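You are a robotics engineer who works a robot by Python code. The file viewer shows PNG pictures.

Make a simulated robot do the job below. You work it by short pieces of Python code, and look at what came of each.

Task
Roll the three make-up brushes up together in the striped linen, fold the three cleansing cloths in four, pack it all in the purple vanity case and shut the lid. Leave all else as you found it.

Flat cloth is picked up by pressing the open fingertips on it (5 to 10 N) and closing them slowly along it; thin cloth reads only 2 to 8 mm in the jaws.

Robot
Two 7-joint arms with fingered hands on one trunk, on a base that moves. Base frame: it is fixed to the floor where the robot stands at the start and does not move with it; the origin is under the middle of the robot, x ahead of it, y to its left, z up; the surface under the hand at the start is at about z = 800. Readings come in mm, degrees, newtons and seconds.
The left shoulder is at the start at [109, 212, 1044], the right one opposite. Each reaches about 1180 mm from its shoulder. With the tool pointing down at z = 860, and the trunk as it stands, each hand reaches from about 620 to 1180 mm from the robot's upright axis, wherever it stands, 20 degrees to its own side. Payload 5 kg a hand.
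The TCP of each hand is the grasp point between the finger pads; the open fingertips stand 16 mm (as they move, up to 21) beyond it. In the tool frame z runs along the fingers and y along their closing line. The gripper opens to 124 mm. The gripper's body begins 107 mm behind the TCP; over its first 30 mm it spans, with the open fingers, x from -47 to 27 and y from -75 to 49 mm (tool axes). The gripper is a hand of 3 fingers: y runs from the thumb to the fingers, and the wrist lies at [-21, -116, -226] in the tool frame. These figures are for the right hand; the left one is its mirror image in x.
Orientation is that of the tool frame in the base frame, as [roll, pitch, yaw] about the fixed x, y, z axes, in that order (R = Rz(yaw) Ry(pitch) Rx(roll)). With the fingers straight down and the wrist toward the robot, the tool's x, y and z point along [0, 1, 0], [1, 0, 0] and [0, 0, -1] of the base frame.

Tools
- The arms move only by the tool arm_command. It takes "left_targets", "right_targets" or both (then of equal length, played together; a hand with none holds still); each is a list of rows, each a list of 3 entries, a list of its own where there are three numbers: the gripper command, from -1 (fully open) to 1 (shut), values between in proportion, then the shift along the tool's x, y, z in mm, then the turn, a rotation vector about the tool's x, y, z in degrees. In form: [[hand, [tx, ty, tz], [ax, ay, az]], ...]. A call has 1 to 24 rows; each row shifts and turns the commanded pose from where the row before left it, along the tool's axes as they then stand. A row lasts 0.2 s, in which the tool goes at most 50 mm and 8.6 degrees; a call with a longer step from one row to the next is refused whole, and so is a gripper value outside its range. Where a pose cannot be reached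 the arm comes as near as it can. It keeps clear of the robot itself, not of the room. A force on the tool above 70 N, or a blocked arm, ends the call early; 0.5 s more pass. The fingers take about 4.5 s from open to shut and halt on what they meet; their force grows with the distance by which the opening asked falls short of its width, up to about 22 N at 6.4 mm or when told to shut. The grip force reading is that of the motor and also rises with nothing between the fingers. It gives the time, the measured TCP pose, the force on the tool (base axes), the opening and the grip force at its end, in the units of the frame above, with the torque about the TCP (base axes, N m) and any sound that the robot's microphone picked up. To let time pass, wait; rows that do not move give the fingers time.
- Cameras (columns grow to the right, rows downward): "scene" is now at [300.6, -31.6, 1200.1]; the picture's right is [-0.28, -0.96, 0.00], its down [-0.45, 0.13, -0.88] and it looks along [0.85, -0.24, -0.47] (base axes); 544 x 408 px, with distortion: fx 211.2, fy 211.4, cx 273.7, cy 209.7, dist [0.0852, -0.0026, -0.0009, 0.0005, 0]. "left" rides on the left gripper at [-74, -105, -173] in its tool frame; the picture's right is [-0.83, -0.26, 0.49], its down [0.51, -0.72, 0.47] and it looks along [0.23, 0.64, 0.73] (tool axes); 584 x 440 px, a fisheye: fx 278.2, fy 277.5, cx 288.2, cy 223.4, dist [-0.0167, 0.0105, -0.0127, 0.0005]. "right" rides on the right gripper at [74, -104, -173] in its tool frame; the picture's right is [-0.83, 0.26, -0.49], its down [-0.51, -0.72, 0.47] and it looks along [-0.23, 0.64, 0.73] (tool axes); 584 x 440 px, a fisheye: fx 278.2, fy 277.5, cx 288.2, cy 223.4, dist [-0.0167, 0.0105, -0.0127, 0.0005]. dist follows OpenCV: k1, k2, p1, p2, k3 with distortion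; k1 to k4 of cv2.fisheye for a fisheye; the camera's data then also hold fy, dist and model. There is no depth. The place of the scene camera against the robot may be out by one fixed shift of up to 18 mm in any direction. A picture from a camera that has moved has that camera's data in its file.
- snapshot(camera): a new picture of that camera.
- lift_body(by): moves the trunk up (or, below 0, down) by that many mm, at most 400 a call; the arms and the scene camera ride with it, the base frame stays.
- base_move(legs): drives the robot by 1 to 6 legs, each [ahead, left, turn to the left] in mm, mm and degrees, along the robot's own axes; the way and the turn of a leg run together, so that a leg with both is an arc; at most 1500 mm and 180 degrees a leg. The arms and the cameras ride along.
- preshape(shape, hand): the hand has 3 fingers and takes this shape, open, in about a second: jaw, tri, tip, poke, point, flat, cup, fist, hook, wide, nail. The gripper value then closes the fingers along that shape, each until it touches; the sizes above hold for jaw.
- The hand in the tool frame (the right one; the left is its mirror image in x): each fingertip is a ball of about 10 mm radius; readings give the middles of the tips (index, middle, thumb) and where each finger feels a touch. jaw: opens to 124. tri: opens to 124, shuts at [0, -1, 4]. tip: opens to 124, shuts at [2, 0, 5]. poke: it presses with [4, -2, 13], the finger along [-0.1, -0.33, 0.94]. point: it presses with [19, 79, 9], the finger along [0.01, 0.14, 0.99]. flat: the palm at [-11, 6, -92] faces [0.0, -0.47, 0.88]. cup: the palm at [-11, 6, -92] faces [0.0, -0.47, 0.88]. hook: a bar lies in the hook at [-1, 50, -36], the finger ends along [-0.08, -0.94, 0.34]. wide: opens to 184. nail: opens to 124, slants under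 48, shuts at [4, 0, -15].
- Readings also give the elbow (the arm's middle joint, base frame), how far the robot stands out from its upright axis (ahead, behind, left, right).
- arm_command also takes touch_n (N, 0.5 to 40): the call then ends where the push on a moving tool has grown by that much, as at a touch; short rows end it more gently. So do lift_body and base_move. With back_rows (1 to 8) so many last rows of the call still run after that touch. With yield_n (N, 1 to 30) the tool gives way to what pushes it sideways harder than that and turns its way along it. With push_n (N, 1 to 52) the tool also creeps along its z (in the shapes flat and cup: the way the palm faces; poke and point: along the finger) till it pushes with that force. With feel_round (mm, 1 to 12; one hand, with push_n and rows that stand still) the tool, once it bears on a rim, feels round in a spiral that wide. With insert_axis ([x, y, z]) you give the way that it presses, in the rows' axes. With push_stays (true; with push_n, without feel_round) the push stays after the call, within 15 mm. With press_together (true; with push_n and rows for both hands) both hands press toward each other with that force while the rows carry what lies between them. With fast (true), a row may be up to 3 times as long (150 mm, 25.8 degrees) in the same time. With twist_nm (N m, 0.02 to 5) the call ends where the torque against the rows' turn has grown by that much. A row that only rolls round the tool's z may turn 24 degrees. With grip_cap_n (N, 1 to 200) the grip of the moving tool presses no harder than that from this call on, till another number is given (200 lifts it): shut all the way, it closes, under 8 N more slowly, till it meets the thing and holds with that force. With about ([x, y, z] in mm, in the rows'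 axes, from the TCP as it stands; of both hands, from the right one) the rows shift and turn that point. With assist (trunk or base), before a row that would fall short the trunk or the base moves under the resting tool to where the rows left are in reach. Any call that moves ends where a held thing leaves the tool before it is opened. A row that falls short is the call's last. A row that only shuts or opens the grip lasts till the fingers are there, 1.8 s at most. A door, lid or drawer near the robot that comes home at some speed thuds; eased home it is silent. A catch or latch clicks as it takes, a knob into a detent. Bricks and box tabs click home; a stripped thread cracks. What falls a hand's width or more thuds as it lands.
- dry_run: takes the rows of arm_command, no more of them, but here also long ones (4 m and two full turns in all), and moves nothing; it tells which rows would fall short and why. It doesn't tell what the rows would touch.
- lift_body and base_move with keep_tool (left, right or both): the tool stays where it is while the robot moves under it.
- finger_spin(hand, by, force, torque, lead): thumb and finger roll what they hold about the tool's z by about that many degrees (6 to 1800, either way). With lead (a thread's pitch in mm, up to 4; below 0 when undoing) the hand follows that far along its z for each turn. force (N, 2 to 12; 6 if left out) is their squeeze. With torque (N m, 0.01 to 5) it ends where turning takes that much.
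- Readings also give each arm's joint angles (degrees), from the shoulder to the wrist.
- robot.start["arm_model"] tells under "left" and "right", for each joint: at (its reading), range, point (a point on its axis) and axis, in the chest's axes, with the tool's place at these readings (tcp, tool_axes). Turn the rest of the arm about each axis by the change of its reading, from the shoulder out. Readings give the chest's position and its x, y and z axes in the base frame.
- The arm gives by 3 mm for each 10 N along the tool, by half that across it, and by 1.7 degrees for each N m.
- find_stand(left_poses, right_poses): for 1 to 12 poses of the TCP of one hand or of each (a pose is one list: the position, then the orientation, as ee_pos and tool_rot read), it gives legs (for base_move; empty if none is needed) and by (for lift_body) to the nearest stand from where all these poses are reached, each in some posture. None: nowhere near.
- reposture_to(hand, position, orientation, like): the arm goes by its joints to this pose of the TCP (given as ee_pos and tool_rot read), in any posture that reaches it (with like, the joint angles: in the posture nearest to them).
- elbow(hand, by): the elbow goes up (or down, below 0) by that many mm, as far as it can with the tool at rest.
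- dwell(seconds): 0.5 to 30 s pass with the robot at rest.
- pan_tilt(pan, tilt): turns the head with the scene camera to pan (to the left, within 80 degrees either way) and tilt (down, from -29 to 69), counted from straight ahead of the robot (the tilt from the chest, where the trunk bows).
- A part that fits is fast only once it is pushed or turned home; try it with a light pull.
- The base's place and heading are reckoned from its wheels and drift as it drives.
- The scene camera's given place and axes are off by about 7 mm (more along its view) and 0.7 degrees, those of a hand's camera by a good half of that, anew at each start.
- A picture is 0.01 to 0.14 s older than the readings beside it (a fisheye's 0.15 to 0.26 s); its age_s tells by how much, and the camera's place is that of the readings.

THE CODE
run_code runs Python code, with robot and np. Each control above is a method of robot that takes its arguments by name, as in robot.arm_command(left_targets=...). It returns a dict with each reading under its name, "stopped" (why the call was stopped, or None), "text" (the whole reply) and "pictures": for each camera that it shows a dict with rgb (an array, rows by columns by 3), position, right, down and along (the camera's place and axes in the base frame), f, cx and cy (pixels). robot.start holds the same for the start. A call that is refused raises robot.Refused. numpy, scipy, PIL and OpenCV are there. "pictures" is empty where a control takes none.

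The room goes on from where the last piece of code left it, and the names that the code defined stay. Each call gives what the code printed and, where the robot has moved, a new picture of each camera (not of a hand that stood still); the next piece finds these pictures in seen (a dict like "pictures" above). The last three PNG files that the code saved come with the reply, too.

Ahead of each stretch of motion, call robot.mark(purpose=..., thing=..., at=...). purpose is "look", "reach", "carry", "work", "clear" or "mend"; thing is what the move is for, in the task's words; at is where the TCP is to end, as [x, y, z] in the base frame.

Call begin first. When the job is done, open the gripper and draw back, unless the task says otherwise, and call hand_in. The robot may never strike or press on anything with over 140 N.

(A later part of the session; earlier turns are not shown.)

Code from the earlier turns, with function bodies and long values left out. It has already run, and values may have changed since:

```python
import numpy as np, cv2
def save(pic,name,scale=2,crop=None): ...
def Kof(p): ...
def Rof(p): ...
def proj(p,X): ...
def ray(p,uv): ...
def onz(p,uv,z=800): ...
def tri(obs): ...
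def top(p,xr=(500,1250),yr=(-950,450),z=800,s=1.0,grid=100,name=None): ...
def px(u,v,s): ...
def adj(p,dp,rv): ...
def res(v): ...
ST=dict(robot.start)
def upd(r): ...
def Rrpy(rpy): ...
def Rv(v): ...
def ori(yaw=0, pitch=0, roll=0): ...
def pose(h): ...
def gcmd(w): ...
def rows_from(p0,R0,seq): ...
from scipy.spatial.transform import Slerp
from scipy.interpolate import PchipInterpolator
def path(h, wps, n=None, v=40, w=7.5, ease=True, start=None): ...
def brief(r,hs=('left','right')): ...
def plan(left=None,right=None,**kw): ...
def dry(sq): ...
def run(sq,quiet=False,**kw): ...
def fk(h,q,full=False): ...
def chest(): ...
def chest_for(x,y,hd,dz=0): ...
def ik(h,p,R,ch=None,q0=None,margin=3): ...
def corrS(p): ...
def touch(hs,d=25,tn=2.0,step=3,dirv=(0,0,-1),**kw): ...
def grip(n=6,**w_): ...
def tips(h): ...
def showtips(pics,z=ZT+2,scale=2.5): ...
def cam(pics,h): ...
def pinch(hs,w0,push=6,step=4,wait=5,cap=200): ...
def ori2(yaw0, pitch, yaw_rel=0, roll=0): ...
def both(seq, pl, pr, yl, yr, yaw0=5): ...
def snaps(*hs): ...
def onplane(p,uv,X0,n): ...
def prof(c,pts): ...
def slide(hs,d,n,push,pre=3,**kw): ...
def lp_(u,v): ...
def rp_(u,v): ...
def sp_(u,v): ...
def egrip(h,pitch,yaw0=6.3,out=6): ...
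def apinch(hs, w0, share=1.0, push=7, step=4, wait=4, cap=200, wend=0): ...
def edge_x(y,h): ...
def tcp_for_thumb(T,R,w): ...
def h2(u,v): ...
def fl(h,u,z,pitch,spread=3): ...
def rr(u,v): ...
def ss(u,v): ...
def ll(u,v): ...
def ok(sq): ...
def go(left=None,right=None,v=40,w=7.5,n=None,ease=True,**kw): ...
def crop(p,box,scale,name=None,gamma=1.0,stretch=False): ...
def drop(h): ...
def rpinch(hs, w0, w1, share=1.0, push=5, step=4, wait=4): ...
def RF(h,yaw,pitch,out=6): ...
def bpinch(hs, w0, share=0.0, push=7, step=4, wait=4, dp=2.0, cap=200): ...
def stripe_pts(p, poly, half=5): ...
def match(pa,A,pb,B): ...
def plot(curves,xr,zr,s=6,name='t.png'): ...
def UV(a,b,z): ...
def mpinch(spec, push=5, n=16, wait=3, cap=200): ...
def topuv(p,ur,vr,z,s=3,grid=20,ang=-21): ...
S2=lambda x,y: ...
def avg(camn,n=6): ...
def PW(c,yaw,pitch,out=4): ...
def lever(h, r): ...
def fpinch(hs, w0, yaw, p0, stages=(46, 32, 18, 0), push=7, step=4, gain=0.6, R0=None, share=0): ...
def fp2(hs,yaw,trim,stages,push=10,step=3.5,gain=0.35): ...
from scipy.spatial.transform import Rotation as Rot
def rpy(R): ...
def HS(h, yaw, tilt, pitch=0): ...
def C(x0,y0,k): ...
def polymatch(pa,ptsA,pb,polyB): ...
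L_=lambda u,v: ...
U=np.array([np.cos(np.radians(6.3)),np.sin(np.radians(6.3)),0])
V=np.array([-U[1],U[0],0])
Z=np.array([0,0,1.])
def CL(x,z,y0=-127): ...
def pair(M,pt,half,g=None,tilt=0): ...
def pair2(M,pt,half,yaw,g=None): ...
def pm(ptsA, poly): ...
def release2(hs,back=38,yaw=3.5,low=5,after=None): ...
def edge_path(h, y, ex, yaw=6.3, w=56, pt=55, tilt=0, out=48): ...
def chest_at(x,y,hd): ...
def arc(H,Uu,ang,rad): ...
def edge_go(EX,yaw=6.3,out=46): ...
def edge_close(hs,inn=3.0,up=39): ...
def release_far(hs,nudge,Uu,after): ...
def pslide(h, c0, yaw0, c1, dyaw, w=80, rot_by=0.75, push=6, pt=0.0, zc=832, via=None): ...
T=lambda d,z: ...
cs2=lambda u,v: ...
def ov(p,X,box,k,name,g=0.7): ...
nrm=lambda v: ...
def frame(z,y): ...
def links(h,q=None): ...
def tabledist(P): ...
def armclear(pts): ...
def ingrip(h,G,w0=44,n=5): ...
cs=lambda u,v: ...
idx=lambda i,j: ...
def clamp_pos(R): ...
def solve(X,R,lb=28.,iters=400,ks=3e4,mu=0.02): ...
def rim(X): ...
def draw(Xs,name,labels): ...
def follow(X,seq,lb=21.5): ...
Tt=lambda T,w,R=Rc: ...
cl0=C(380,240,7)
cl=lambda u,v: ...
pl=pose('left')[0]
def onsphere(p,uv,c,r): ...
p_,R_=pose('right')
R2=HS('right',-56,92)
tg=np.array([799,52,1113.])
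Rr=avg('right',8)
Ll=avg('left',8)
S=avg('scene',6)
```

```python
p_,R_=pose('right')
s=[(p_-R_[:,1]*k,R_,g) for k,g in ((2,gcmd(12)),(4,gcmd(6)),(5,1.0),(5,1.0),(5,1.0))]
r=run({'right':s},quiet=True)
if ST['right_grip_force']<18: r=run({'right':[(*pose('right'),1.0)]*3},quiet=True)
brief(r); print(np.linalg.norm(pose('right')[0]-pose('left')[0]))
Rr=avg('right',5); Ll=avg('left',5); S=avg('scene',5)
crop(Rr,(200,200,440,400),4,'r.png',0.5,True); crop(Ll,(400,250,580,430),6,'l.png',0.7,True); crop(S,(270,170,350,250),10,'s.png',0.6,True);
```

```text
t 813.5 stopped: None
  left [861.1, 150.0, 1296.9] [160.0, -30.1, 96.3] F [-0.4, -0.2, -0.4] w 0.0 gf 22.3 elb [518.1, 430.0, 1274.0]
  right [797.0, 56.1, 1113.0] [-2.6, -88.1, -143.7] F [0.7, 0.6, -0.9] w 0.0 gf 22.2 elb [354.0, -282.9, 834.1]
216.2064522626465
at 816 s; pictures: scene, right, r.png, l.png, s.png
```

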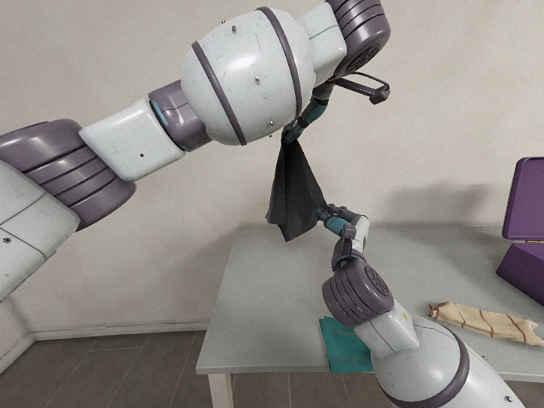

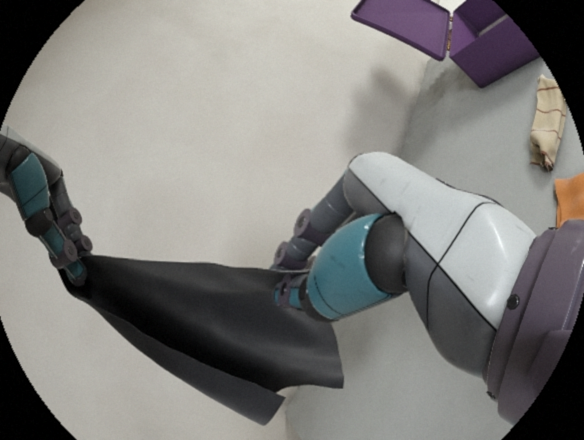

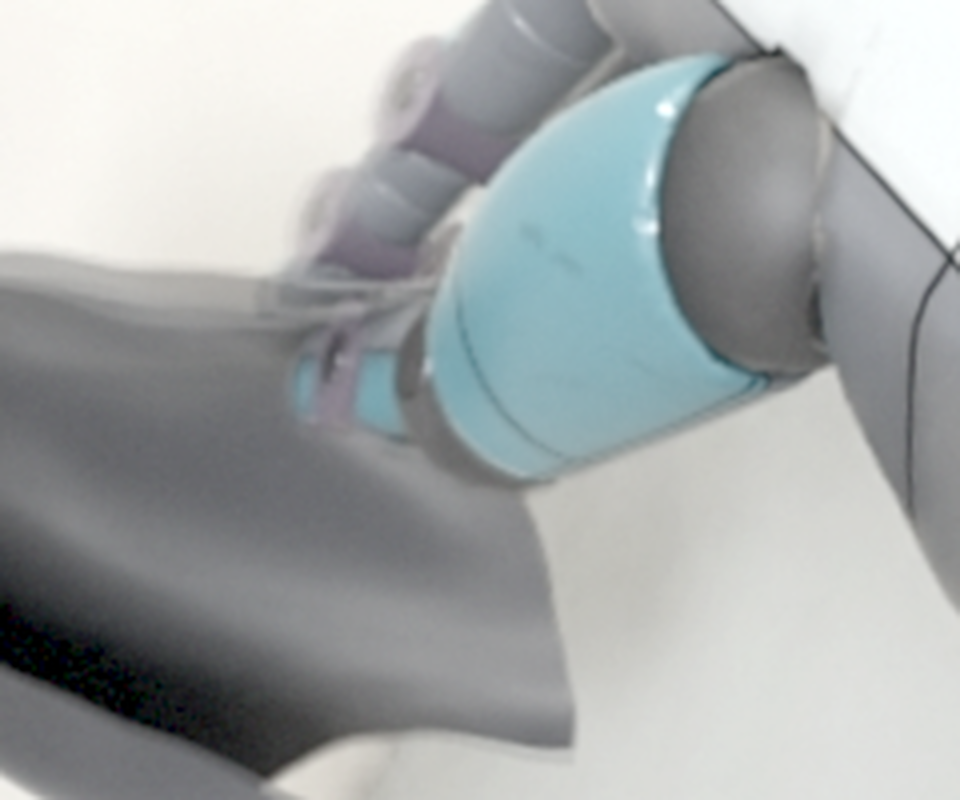

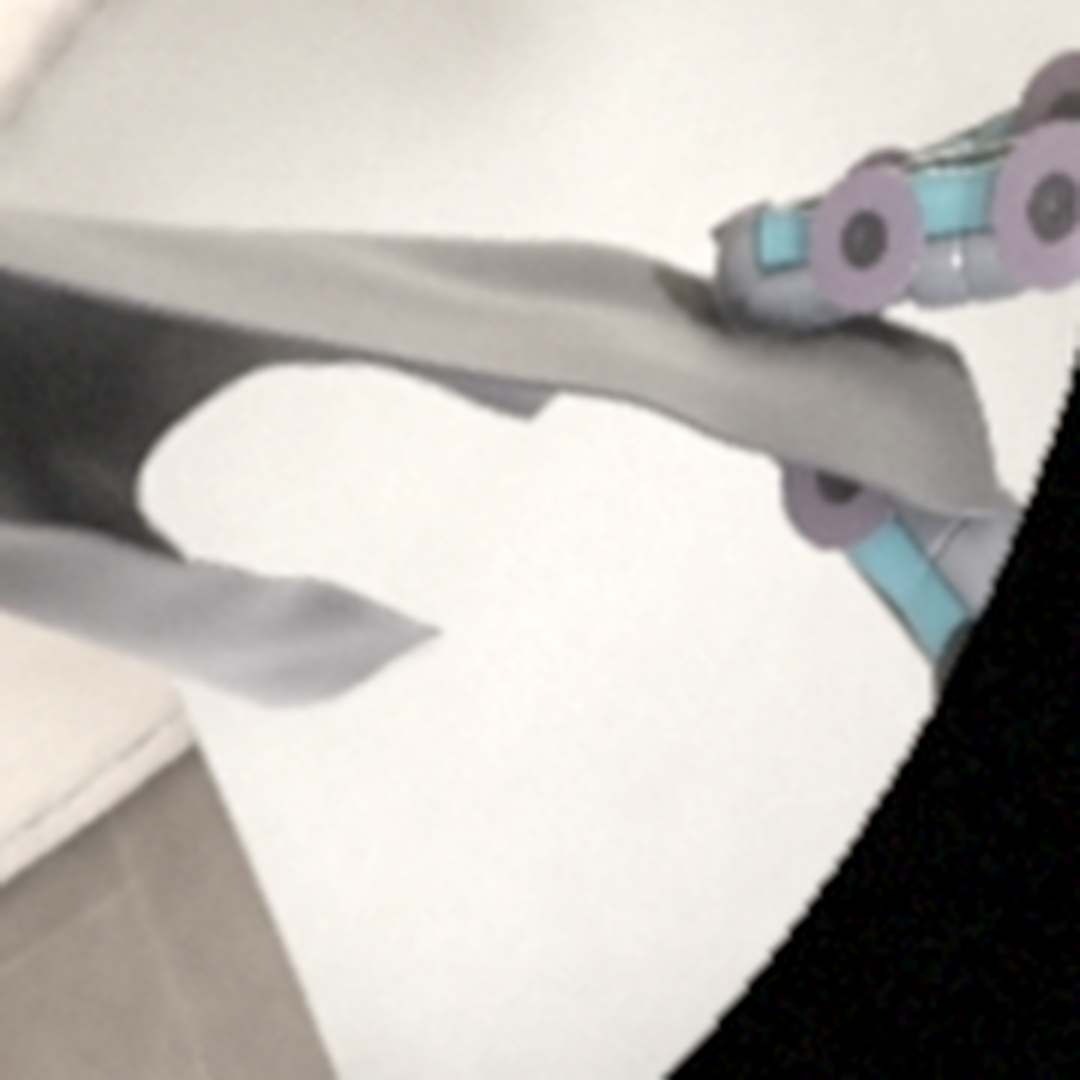

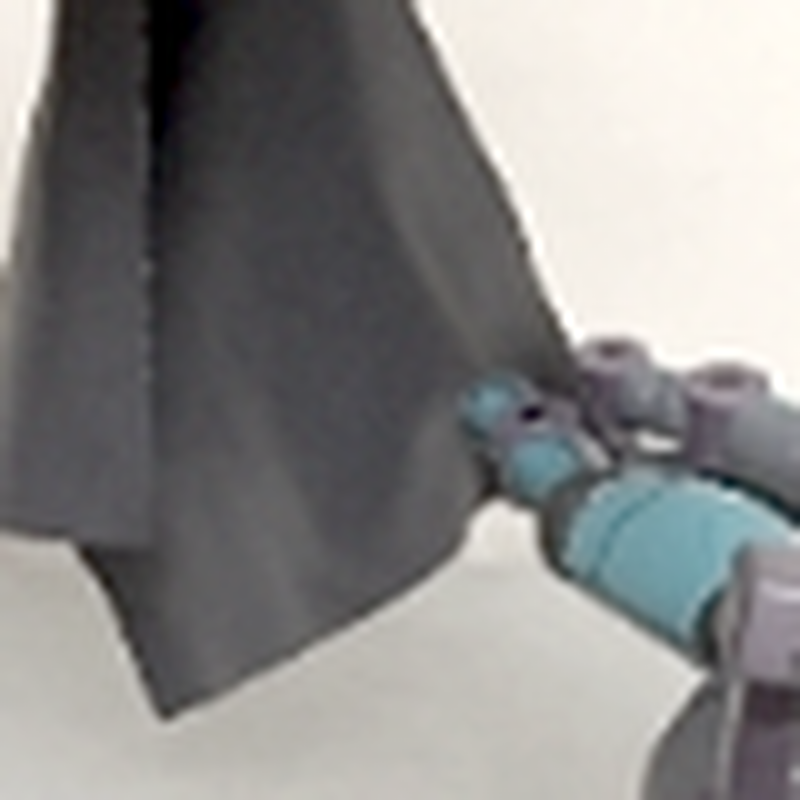

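```python
def pairG(M,pt,half=107,yaw=6.3,aL=10,aR=20,dR=0):
    Vv=Rv([0,0,yaw])[:,1]; M=np.array(M,float); R=ori(yaw,pt)
    return (M+Vv*half,R@Rv([0,-aL,0]),1.0),(M-Vv*half+R[:,2]*dR,R@Rv([0,aR,0]),1.0)
UVZ=lambda u,v,z:U*u+V*v+Z*z
pl,Rl=pose('left'); pr,RR=pose('right')
print((pl+pr)/2@U,(pl+pr)/2@V)
M0=(pl+pr)/2; d0=nrm(pl-pr); M1=UVZ(700,110,1185)
(L1,RL1,_),(R1,RR1,_)=pairG(M1,10)
sl=Slerp([0,1],Rot.from_matrix([Rl,RL1])); sr=Slerp([0,1],Rot.from_matrix([RR,RR1]))
WL=[];WR=[]
for f in (0.2,0.4,0.6,0.8,1.0):
    dv=nrm(d0*(1-f)+V*f)*(108-f); M=M0+(M1-M0)*f
    WL.append((M+dv,sl(min(1,f*1.5)).as_matrix())); WR.append((M-dv,sr(f).as_matrix()))
for M,pt in ((UVZ(575,123,1115),8),(UVZ(555,123,1025),4)):
    a,b=pairG(M,pt); WL.append(a); WR.append(b)
sq=plan(left=WL,right=WR,v=32,w=7)
print([round(np.linalg.norm(a[0]-b[0])) for a,b in zip(sq['left'],sq['right'])], ok(sq))
def arms(sq,step=3):
    q={h:None for h in sq}
    for i in list(range(step-1,len(sq[next(iter(sq))]),step))+[-1]:
        P={}
        for h in sq:
            q[h],e,ea,P[h]=ik(h,*sq[h][i][:2],q0=q[h]); P[h+'e']=round(e+ea,1)
        txt=''
        for h in sq: txt+=f" {h} err {P[h+'e']} elb {P[h][3].round()} tab {min(c[0] for c in armclear(P[h]))}"
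        if len(sq)==2:
            A=np.vstack([np.linspace(P['left'][4],P['left'][5],10),np.linspace(P['left'][5],sq['left'][i][0],10)]);B=np.vstack([np.linspace(P['right'][4],P['right'][5],10),np.linspace(P['right'][5],sq['right'][i][0],10)])
            txt+=f" gap {np.linalg.norm(A[:,None]-B[None],axis=2).min().round()}"
        print(i,txt)
arms(sq)
```

```text
835.3514508780489 11.45244584962519
left hand would fall short: row 18, 19, 20, 22 (row 18: joint 4 at its end (1 is at the shoulder); short by 7.0 mm and 0.0 degrees; the last pose is in reach with the trunk moved by 100.0 mm; with assist the robot looks for a place from which the rows are in reach)
right hand would fall short: row 19, 20, 21 (row 19: joint 4 at its end (1 is at the shoulder); short by 14.0 mm and 0.0 degrees; the last pose is in reach with the trunk moved by 100.0 mm; with assist the robot looks for a place from which the rows are in reach)
left fingertips at the last pose, as now bent (base frame): [[532.0, 278.0, 1021.0], [528.0, 305.0, 1018.0], [518.0, 290.0, 1020.0]]
right fingertips at the last pose, as now bent (base frame): [[554.0, 89.0, 1024.0], [555.0, 64.0, 1015.0], [544.0, 77.0, 1020.0]]
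[216, 216, 216, 216, 216, 217, 218, 220, 222, 225, 229, 226, 224, 227, 227, 222, 218, 215, 215, 214, 214, 214] False
2  left err 0.0 elb [ 503.  490. 1232.] tab 463 right err 0.0 elb [ 367. -357.  889.] tab 245 gap 216.0
5  left err 0.0 elb [ 471.  556. 1170.] tab 439 right err 0.0 elb [ 386. -416.  968.] tab 297 gap 217.0
8  left err 0.0 elb [ 425.  609. 1115.] tab 436 right err 0.0 elb [ 415. -432. 1035.] tab 334 gap 222.0
11  left err 0.0 elb [ 381.  648. 1085.] tab 450 right err 0.0 elb [ 460. -408. 1088.] tab 346 gap 226.0
14  left err 0.0 elb [ 347.  671. 1069.] tab 460 right err 0.0 elb [ 475. -397. 1111.] tab 357 gap 227.0
17  left err 12.7 elb [ 263.  745. 1232.] tab 493 right err 8.5 elb [ 459. -401. 1070.] tab 331 gap 215.0
20  left err 21.3 elb [ 244.  738. 1323.] tab 433 right err 20.4 elb [ 431. -383.  984.] tab 284 gap 214.0
-1  left err 21.5 elb [ 240.  715. 1391.] tab 422 right err 20.5 elb [ 418. -351.  935.] tab 262 gap 214.0
at 816 s; pictures: scene
```

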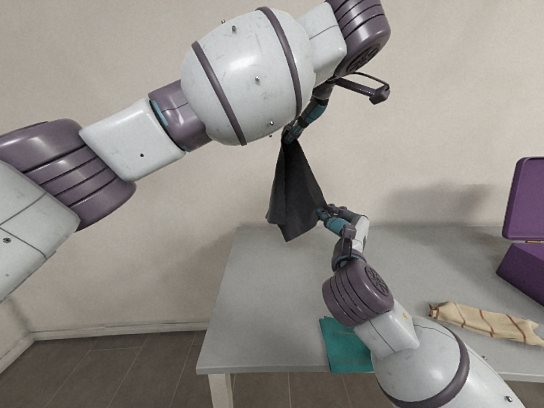

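```python
def twohand(keys,n,ease=True):
    # keys: list of (M, d (vector from right to left grip), RL, RR); first is the present state
    c=[0]
    for a,b in zip(keys[:-1],keys[1:]):
        ang=max(np.degrees(Rot.from_matrix(a[k].T@b[k]).magnitude()) for k in (2,3))
        c.append(c[-1]+max((np.linalg.norm(b[0]-a[0])+np.linalg.norm(b[1]-a[1])/2)/32,ang/7))
    c=np.array(c); n=n or int(np.ceil(c[-1]+1.5))
    fM=PchipInterpolator(c,np.array([k[0] for k in keys])); fd=PchipInterpolator(c,np.array([k[1] for k in keys])); fl=PchipInterpolator(c,[np.linalg.norm(k[1]) for k in keys])
    sL=Slerp(c,Rot.from_matrix(np.array([k[2] for k in keys]))); sR=Slerp(c,Rot.from_matrix(np.array([k[3] for k in keys])))
    spd=np.ones(n); spd[0]=.55; spd[-1]=.4; spd[-2]=.75; tt=np.clip(np.cumsum(spd)/spd.sum()*c[-1],0,c[-1])
    return {'left':[(fM(t)+nrm(fd(t))*fl(t)/2,sL(t).as_matrix(),1.0) for t in tt],'right':[(fM(t)-nrm(fd(t))*fl(t)/2,sR(t).as_matrix(),1.0) for t in tt]}
def key(M,pt,dist=214,aL=10,aR=20,dR=0):
    a,b=pairG(M,pt,dist/2,aL=aL,aR=aR,dR=dR); return ((a[0]+b[0])/2,a[0]-b[0],a[1],b[1])
def keynow():
    pl,Rl=pose('left'); pr,RR=pose('right'); return ((pl+pr)/2,pl-pr,Rl,RR)
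k0=keynow(); k2=key(UVZ(690,112,1180),8)
k1=((k0[0]+k2[0])/2+[0,0,5],nrm(nrm(k0[1])+V)*215,Slerp([0,1],Rot.from_matrix([k0[2],k2[2]]))(0.7).as_matrix(),Slerp([0,1],Rot.from_matrix([k0[3],k2[3]]))(0.5).as_matrix())
sq=twohand([k0,k1,k2,key(UVZ(590,123,1115),-8),key(UVZ(580,123,1028),-12)],None)
print([round(np.linalg.norm(a[0]-b[0])) for a,b in zip(sq['left'],sq['right'])], ok(sq)); arms(sq)
```

```text
[216, 216, 216, 216, 215, 215, 215, 215, 215, 214, 214, 214, 214, 214, 214, 214, 214, 214, 214, 214, 214] True
2  left err 0.0 elb [ 505.  485. 1239.] tab 468 right err 0.0 elb [ 369. -361.  893.] tab 248 gap 216.0
5  left err 0.0 elb [ 480.  541. 1190.] tab 447 right err 0.0 elb [ 388. -418.  971.] tab 300 gap 215.0
8  left err 0.0 elb [ 446.  589. 1145.] tab 442 right err 0.0 elb [ 420. -428. 1035.] tab 331 gap 215.0
11  left err 0.0 elb [ 402.  632. 1103.] tab 447 right err 0.0 elb [ 467. -400. 1090.] tab 343 gap 214.0
14  left err 0.0 elb [ 377.  651. 1084.] tab 454 right err 0.0 elb [ 482. -388. 1110.] tab 353 gap 214.0
17  left err 0.0 elb [ 346.  666. 1055.] tab 445 right err 0.0 elb [ 467. -398. 1084.] tab 338 gap 214.0
20  left err 0.0 elb [ 313.  675. 1021.] tab 415 right err 0.0 elb [ 442. -412. 1050.] tab 326 gap 214.0
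-1  left err 0.0 elb [ 313.  675. 1021.] tab 415 right err 0.0 elb [ 442. -412. 1050.] tab 326 gap 214.0
at 816 s; pictures: scene
```

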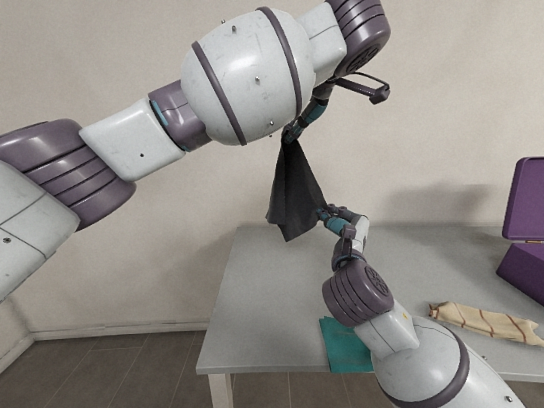

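```python
sq=twohand([k0,k1,k2,key(UVZ(585,123,1085),-9)],None)
robot.mark(purpose='work',thing='grey cleansing cloth',at=sq['right'][-1][0].round().tolist())
if ok(sq): r=run(sq)
robot.dwell(seconds=0.6)
Rr=avg('right',3); Ll=avg('left',3); S=avg('scene',4)
crop(S,(150,150,400,408),4,'s.png',0.6,True);
```

```text
t 819.9 stopped: None
  left [556.0, 293.6, 1084.5] [-170.9, 10.2, 97.4] F [-0.7, 0.1, 0.5] w 0.0 gf 22.0 elb [314.0, 709.1, 1118.1]
  right [579.3, 79.6, 1085.4] [-170.6, -20.1, 93.3] F [-0.5, -0.1, -0.2] w 0.0 gf 22.3 elb [458.1, -410.8, 1089.0]
at 822 s; pictures: scene, right, left, s.png
```

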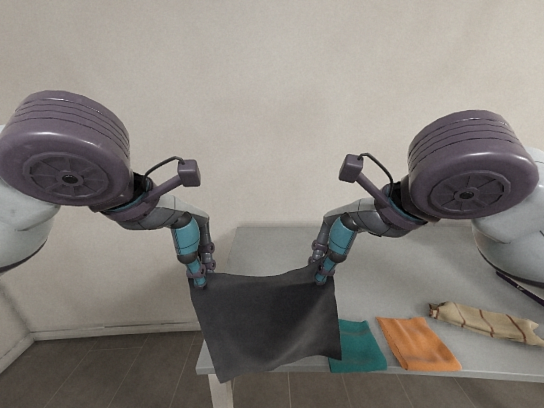

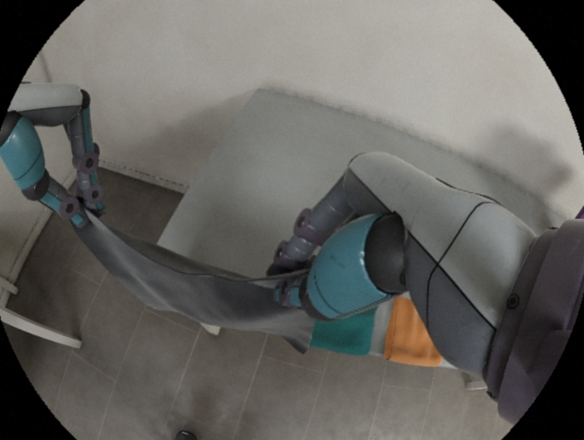

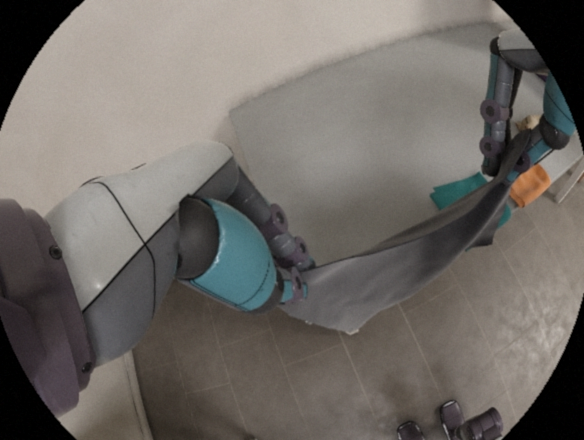

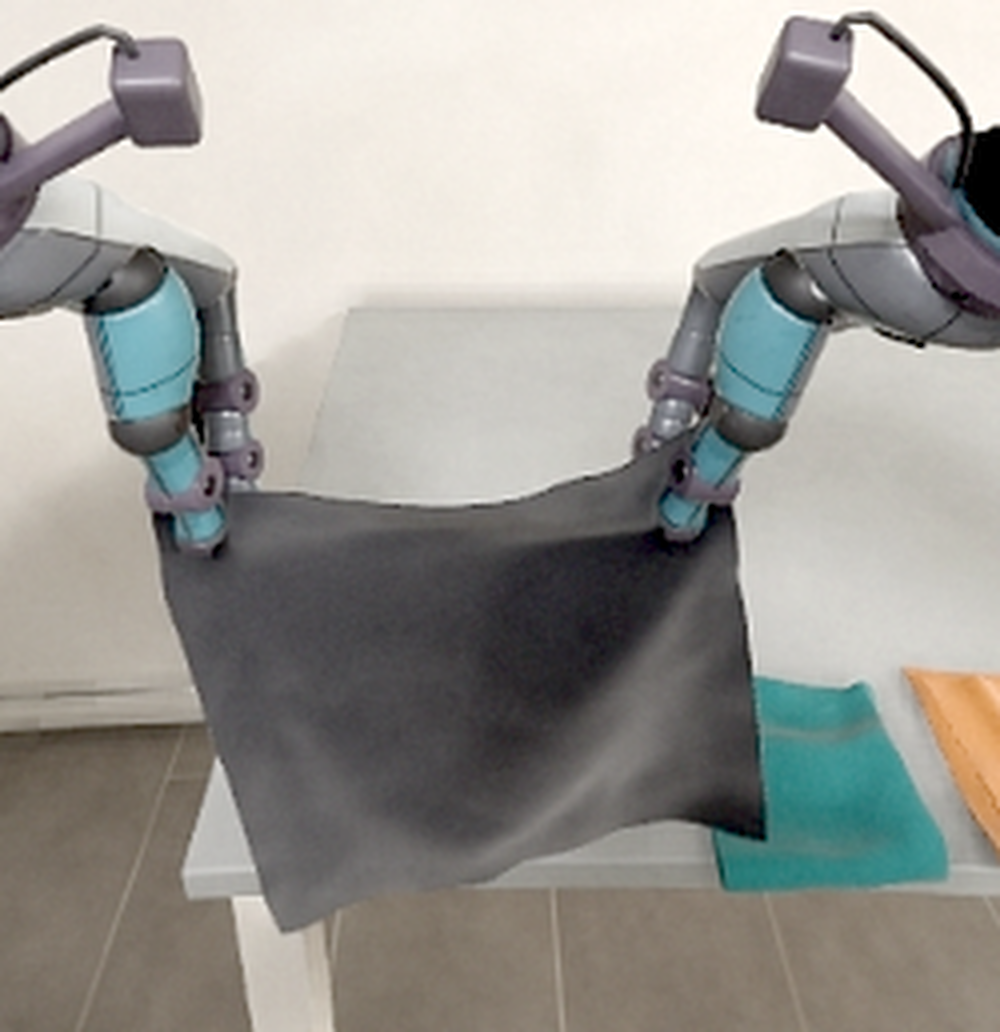

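```python
Rr=avg('right',6); Ll=avg('left',6); S=avg('scene',8)
ov(S,np.vstack([tips('left'),tips('right')]),(175,240,355,390),6,'s.png',0.6)
ov(Ll,np.vstack([tips('left'),tips('right')]),(260,110,560,350),4,'l.png',0.7)
ov(Rr,np.vstack([tips('left'),tips('right')]),(50,170,340,370),4,'r.png',0.7)
```

```text
at 822 s; pictures: s.png, l.png, r.png
```

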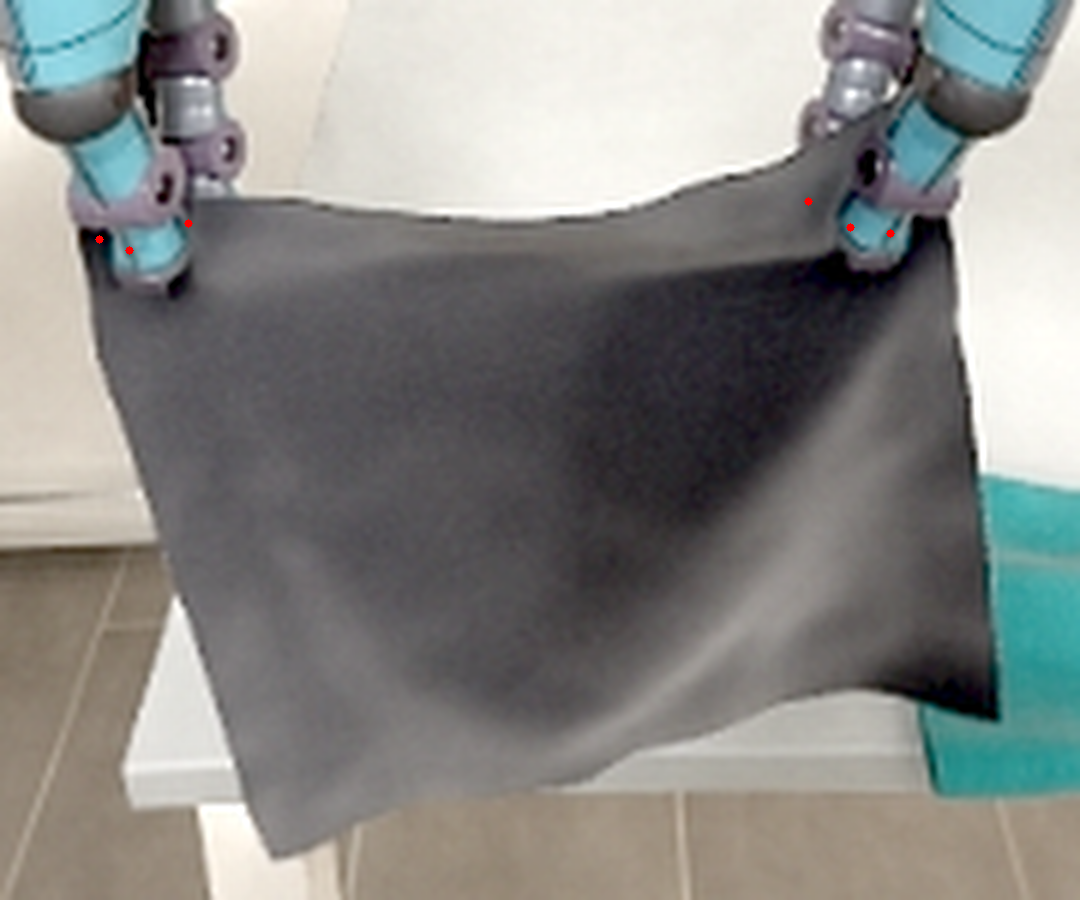

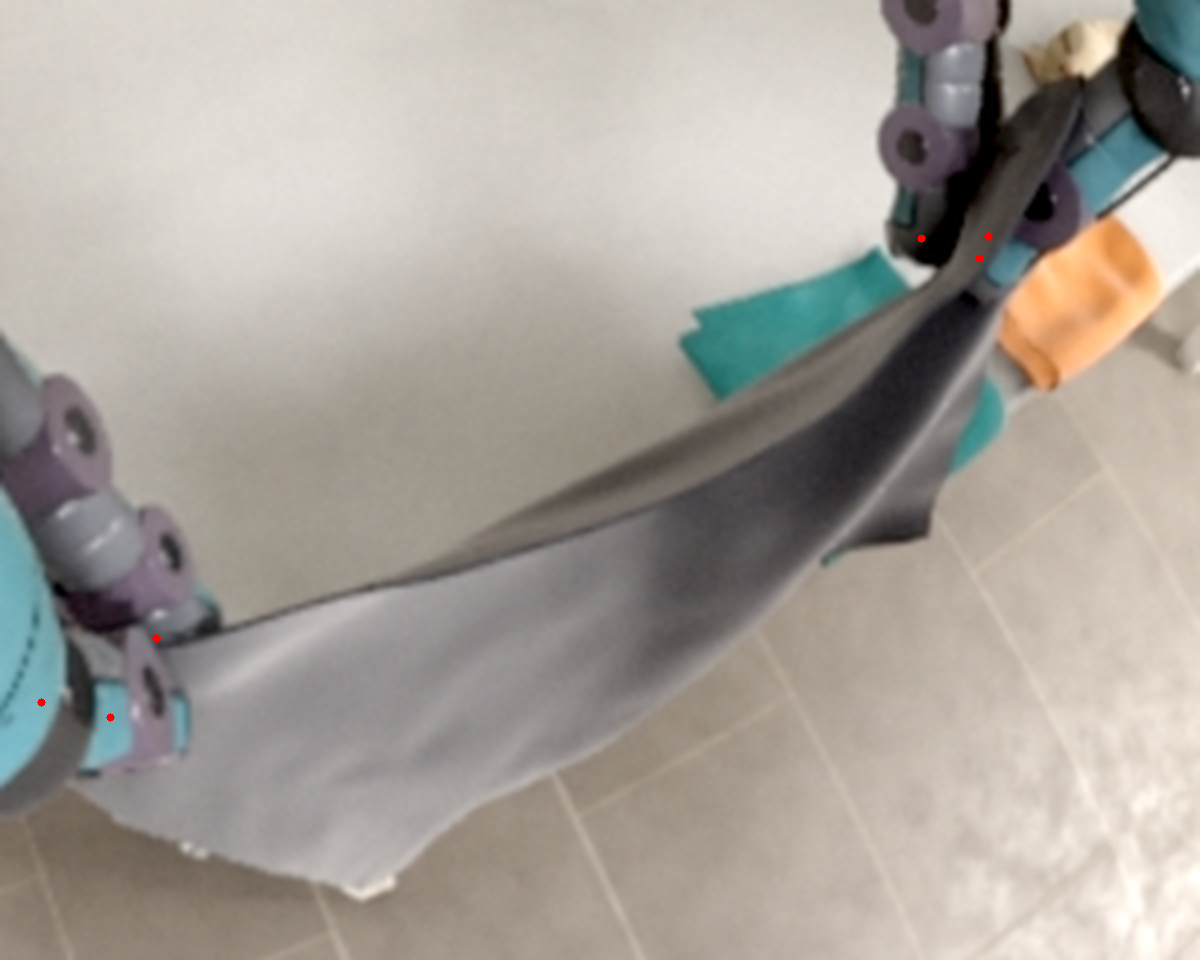

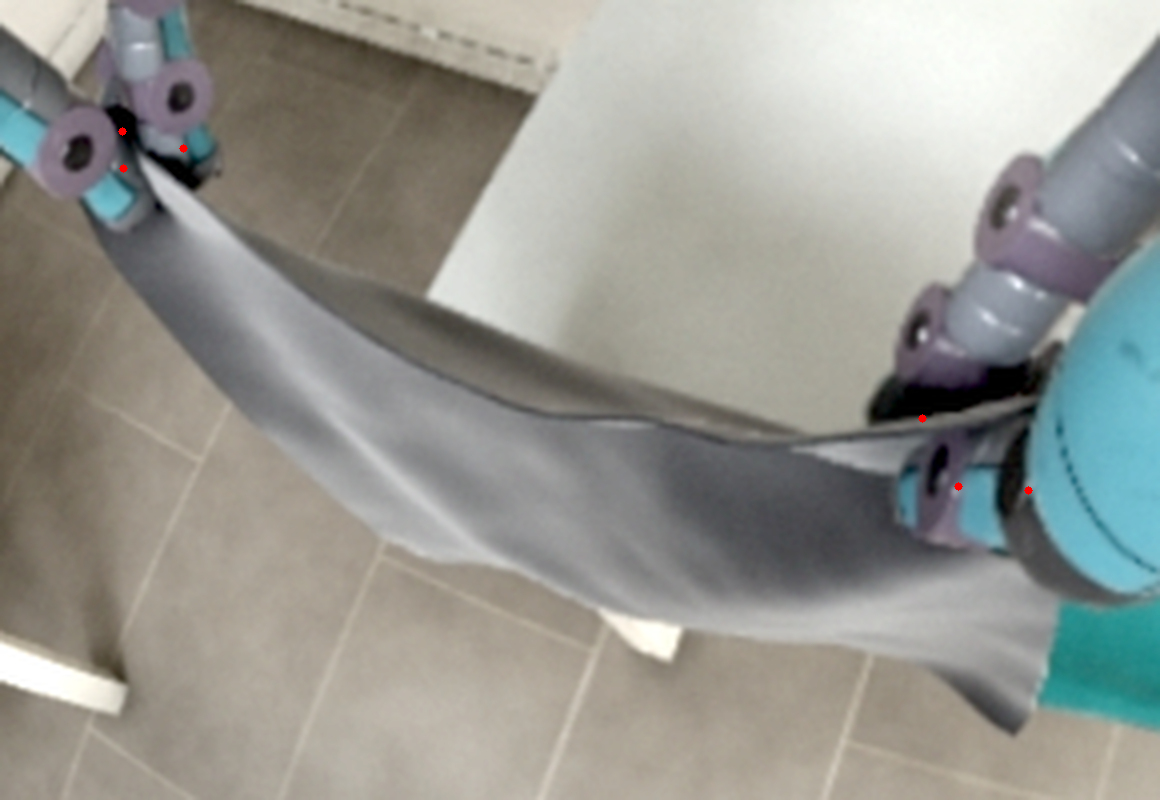

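```python
cs=lambda u,v:C(175,240,6)(u-20,v); cl=C(260,110,4); cr=C(50,170,4)
uvz=lambda X:np.array([X@U,X@V,X[2]]).round()
for nm,ob in [('BL',[(S,cs(275,860)),(Ll,cl(345,888))]),('BL2',[(S,cs(275,860)),(Rr,cr(430,555))]),('BR',[(S,cs(1000,720)),(Ll,cl(928,540)),(Rr,cr(1018,738))]),('TR',[(S,cs(905,95)),(Ll,cl(1080,78))])]:
    X,e=tri(ob); print(nm,uvz(X),e)
print(uvz(pose('left')[0]),uvz(pose('right')[0]))
print([uvz(x) for x,_ in polymatch(Ll,[cl(*a) for a in [(220,633),(400,583),(600,525),(800,430),(900,330),(960,250),(1030,120)]],S,[cs(*b) for b in [(190,197),(280,198),(400,212),(520,222),(620,212),(720,180),(790,155),(850,125),(905,95)]])])
```

```text
BL [555. 217. 827.] [2.2, 2.2]
BL2 [549. 209. 835.] [4.0, 4.0]
BR [557. -37. 897.] [2.3, 1.2, 1.7]
TR [ 578.    9. 1136.] [3.1, 3.1]
[ 585.  231. 1084.] [ 585.   16. 1085.]
[array([ 576.,  204., 1101.]), array([ 569.,  173., 1103.]), array([ 562.,  137., 1104.]), array([ 559.,   97., 1107.]), array([ 565.,   68., 1112.]), array([ 571.,   48., 1116.]), array([ 584.,   14., 1124.])]
at 822 s; pictures: none, as the robot has not moved
```

```python
print([uvz(onz(Rr,cr(*a),796.5)[0]) for a in [(428,292),(480,190),(535,92),(600,0)]])
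print(uvz(onz(S,cs(122,763),796.5)[0]),uvz(onz(S,cs(178,598),796.5)[0]),uvz(onz(S,cs(400,757),796.5)[0]),uvz(onz(S,cs(900,752),796.5)[0]))
q=None
for pt,(u,v,z) in [(20,(690,330,880)),(55,(690,310,795)),(55,(690,285,822)),(30,(690,250,895)),(0,(690,175,930)),(-30,(690,100,890)),(-52,(690,62,830))]:
    q,e,ea,pts=ik('left',UVZ(u,v,z),ori(-83.7,pt),q0=q); print(pt,q.round(),round(e+ea,1),pts[3].round(),pts[5].round(),min(c[0] for c in armclear(pts)))
```

```text
[array([670., 283., 796.]), array([733., 286., 796.]), array([800., 288., 796.]), array([873., 285., 796.])]
[605. 290. 796.] [669. 289. 796.] [603. 180. 796.] [604. -19. 796.]
20 [ 60.  41. -16.  96. 101. -89. -62.] 0.0 [236. 642. 903.] [ 650.  591. 1052.] 294
55 [ 49.  27.  -4.  76. 119. -93. -84.] 0.0 [211. 548. 815.] [645. 636. 829.] 228
55 [ 49.  27.  -4.  81. 119. -90. -80.] 0.0 [213. 544. 812.] [648. 611. 856.] 210
30 [ 58.  33. -12.  97. 101. -87. -59.] 0.0 [251. 586. 859.] [ 656.  538. 1032.] 251
0 [ 74.  29. -29. 104.  79. -98. -38.] 0.0 [354. 558. 917.] [ 675.  367. 1155.] 260
-30 [  85.   18.  -50.   98.   60. -111.  -28.] 0.0 [438. 471. 956.] [ 697.  165. 1143.] 210
-52 [  95.   11.  -74.   86.   59. -112.  -22.] 0.0 [ 487.  413. 1014.] [ 712.   34. 1060.] 210
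at 822 s; pictures: none, as the robot has not moved
```

```python
def keyS(u,z,pt,dirdeg,vL=286,span=220,aL=10,aR=27,ds=33):
    # left grip at (u,z); the right one lies ds farther along the sheet, which runs at dirdeg from straight down (+ away from the robot)
    R=ori(6.3,pt); a=np.radians(dirdeg); pl=UVZ(u,vL,z); pr=UVZ(u+ds*np.sin(a),vL-span,z-ds*np.cos(a))
    return ((pl+pr)/2,pl-pr,R@Rv([0,-aL,0]),R@Rv([0,aR,0]))
sq=twohand([keynow(),keyS(578,1060,-12,0,vL=275),keyS(578,1022,-12,0),keyS(640,1005,-16,-8),keyS(740,960,-22,-28),keyS(826,905,-25,-35)],24)
print([round(np.linalg.norm(a[0]-b[0])) for a,b in zip(sq['left'],sq['right'])]); arms(sq,4)
robot.mark(purpose='work',thing='grey cleansing cloth',at=sq['right'][-1][0].round().tolist())
if ok(sq): r=run(sq)
Rr=avg('right',4); Ll=avg('left',4); S=avg('scene',6)
crop(S,(170,230,370,400),5,'s.png',0.6,True);
```

```text
[217, 219, 221, 222, 222, 222, 222, 222, 222, 222, 222, 222, 222, 222, 222, 222, 222, 222, 222, 222, 222, 222, 222, 222]
3  left err 0.0 elb [ 272.  733. 1119.] tab 467 right err 0.0 elb [ 450. -403. 1051.] tab 321 gap 222.0
7  left err 0.0 elb [ 241.  745. 1105.] tab 417 right err 0.0 elb [ 440. -396. 1019.] tab 302 gap 222.0
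11  left err 0.0 elb [ 288.  718. 1089.] tab 397 right err 0.0 elb [ 456. -374. 1016.] tab 283 gap 222.0
15  left err 0.0 elb [ 326.  690. 1077.] tab 370 right err 0.0 elb [ 471. -349. 1010.] tab 262 gap 222.0
19  left err 0.0 elb [ 360.  660. 1067.] tab 338 right err 0.0 elb [ 486. -319. 1005.] tab 240 gap 222.0
23  left err 0.0 elb [ 386.  633. 1060.] tab 307 right err 0.0 elb [ 498. -292. 1001.] tab 224 gap 222.0
-1  left err 0.0 elb [ 386.  633. 1060.] tab 307 right err 0.0 elb [ 498. -292. 1001.] tab 224 gap 222.0
t 827.6 stopped: None
  left [788.9, 376.6, 904.8] [-154.5, 8.8, 100.7] F [-0.1, -1.9, 0.0] w 0.0 gf 22.1 elb [385.1, 631.2, 1057.1]
  right [794.5, 154.2, 876.9] [-152.2, -24.2, 84.3] F [-0.6, 1.6, 0.1] w 0.0 gf 21.7 elb [498.9, -292.0, 1003.0]
at 828 s; pictures: scene, right, left, s.png
```

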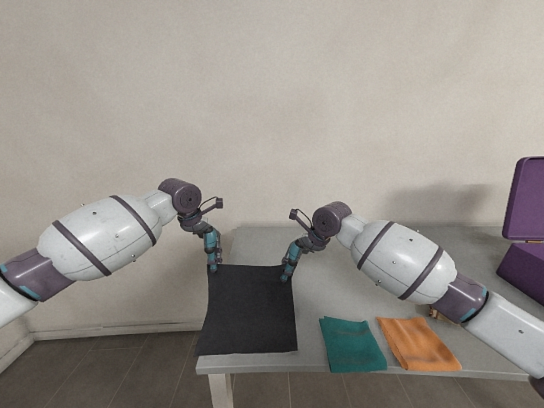

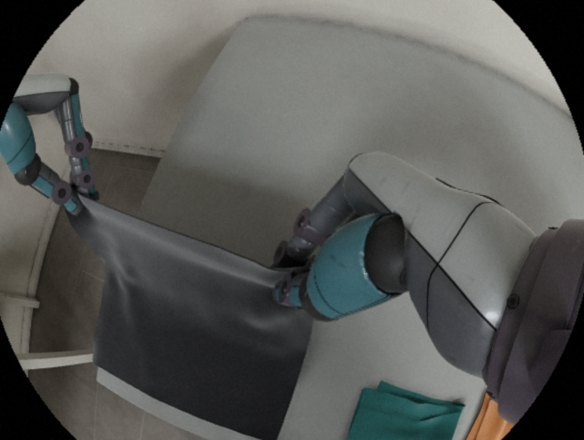

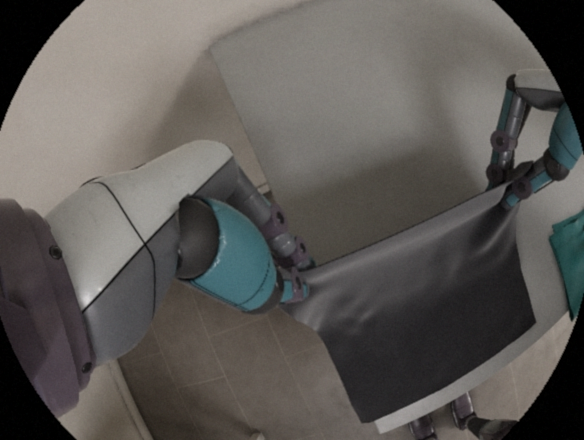

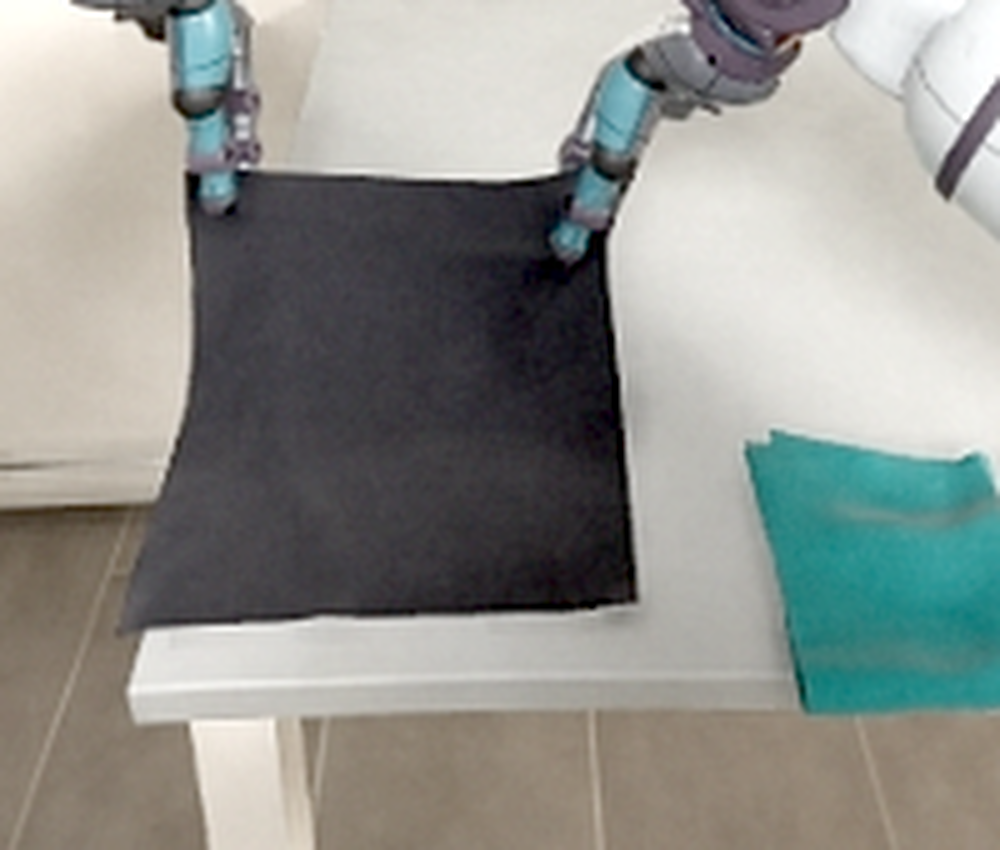

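```python
Ll=avg('left',6); Rr=avg('right',6)
cs=lambda u,v:C(170,230,5)(u-14,v)
print('scene',[uvz(onz(S,cs(*a),798)[0]) for a in [(116,634),(380,616),(637,601),(628,450),(128,688),(780,675)]])
crop(Ll,(320,260,560,440),4,'l.png',0.7,True); crop(Rr,(60,290,330,440),4,'r.png',0.7,True)
top(Ll,xr=(540,880),yr=(20,420),z=798,s=2.5,grid=50,name='t.png');
```

```text
scene [array([627., 302., 798.]), array([631., 172., 798.]), array([636.,  42., 798.]), array([720.,  39., 798.]), array([603., 287., 798.]), array([604., -23., 798.])]
at 828 s; pictures: l.png, r.png, t.png
```

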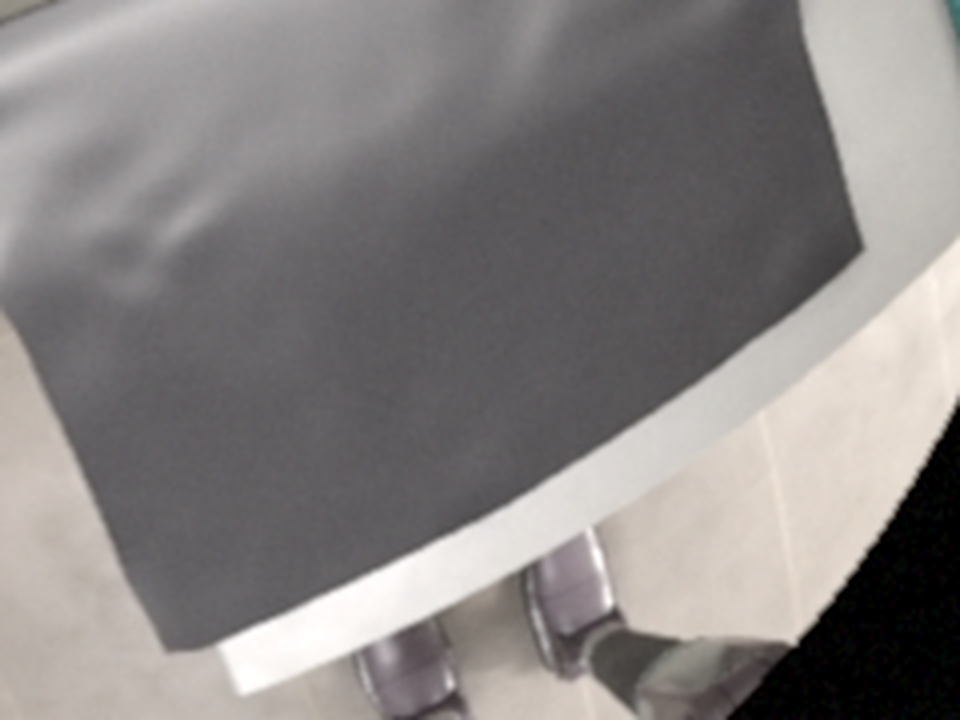

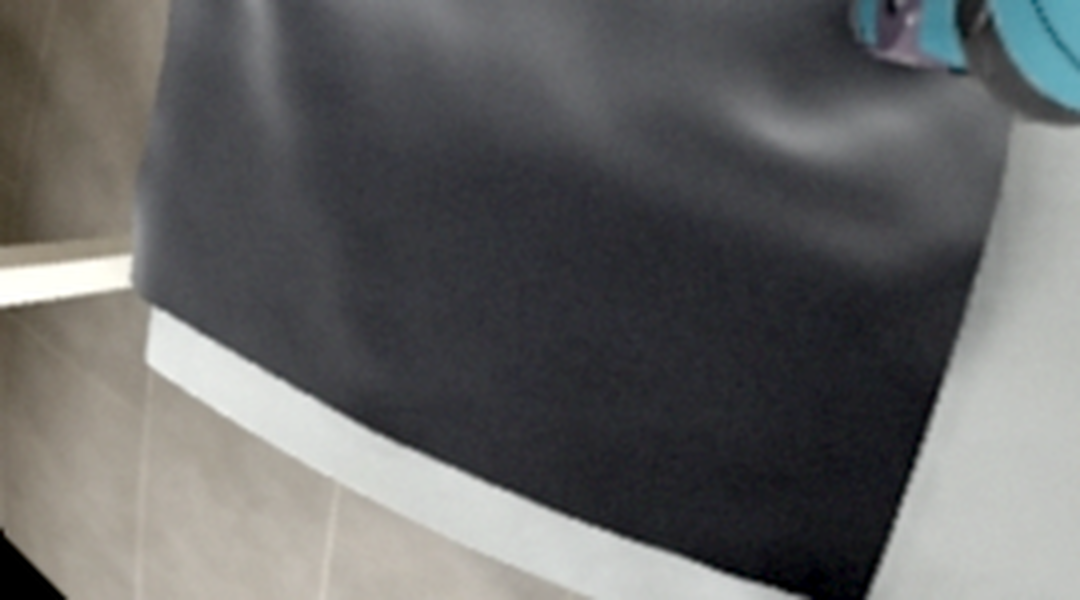

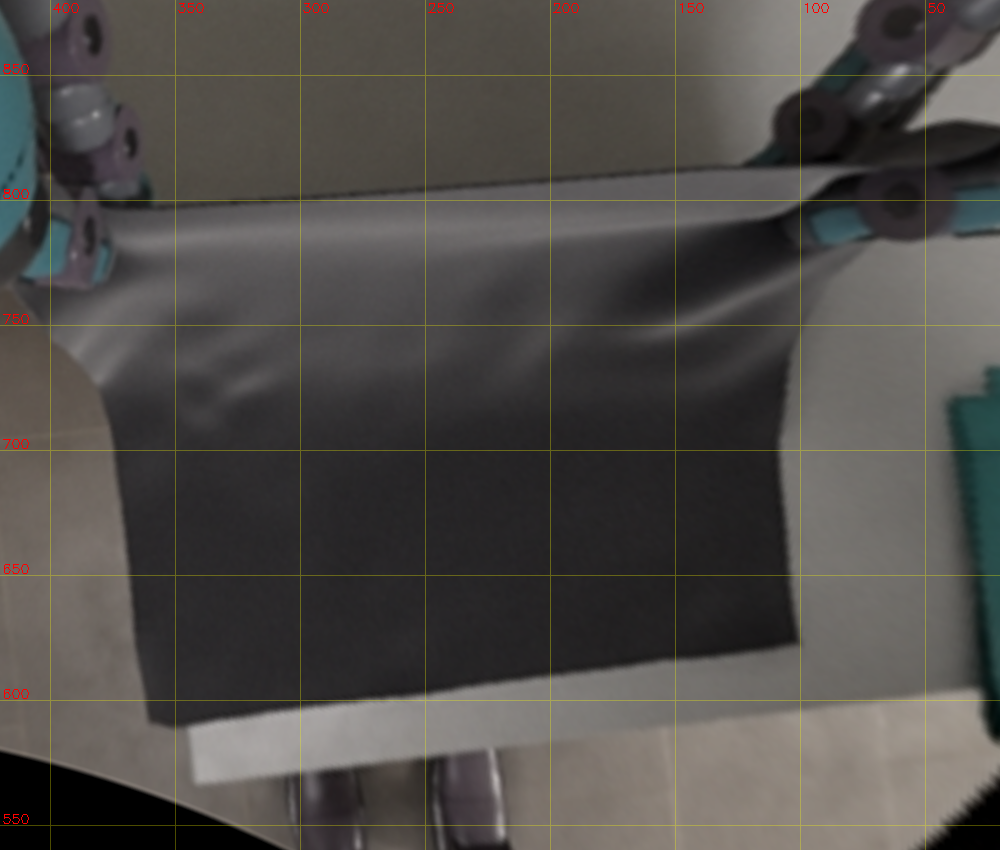

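```python
def keyF(uL,zL,uR,zR,pt,vL=283,span=217,aL=9,aR=23):
    R=ori(6.3,pt); pl=UVZ(uL,vL,zL); pr=UVZ(uR,vL-span,zR)
    return ((pl+pr)/2,pl-pr,R@Rv([0,-aL,0]),R@Rv([0,aR,0]))
sq=twohand([keynow(),keyF(795,917,790,884,-12,vL=285,span=218),keyF(755,921,763,888,2,vL=284),keyF(700,903,724,877,23),keyF(665,868,700,855,39),keyF(649,833,689,837,47,vL=282,span=216,aR=20)],16)
print([round(np.linalg.norm(a[0]-b[0])) for a,b in zip(sq['left'],sq['right'])]); arms(sq,4)
robot.mark(purpose='work',thing='grey cleansing cloth',at=sq['right'][-1][0].round().tolist())
if ok(sq): r=run(sq); print([l for l in r['text'].split('\n') if 'leant' in l])
Rr=avg('right',4); Ll=avg('left',4); S=avg('scene',6)
crop(S,(170,270,370,408),6,'s.png',0.5,True); crop(Ll,(230,180,584,440),3,'l.png',0.6,True); crop(Rr,(20,180,380,440),3,'r.png',0.6,True);
```

```text
[223, 222, 221, 220, 220, 220, 220, 220, 220, 220, 220, 220, 220, 220, 220, 220]
3  left err 0.0 elb [ 321.  682. 1045.] tab 312 right err 0.0 elb [ 472. -330.  991.] tab 227 gap 220.0
7  left err 0.0 elb [ 235.  723. 1029.] tab 279 right err 0.0 elb [ 417. -371.  953.] tab 223 gap 220.0
11  left err 0.0 elb [ 152.  737. 1000.] tab 219 right err 0.0 elb [ 343. -390.  898.] tab 167 gap 220.0
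15  left err 0.0 elb [ 97. 725. 961.] tab 173 right err 0.0 elb [ 280. -383.  851.] tab 125 gap 220.0
-1  left err 0.0 elb [ 97. 725. 961.] tab 173 right err 0.0 elb [ 280. -383.  851.] tab 125 gap 220.0
t 832.0 stopped: None
  left [614.3, 351.2, 832.7] [132.7, 6.2, 89.6] F [-0.2, -1.5, -0.5] w 0.0 gf 21.7 elb [104.0, 728.0, 969.1]
  right [677.8, 139.9, 835.8] [131.4, -13.3, 110.9] F [-0.2, 1.7, -0.5] w 0.0 gf 21.6 elb [293.0, -390.0, 863.8]
[]
at 832 s; pictures: scene, right, left, s.png, l.png, r.png
```

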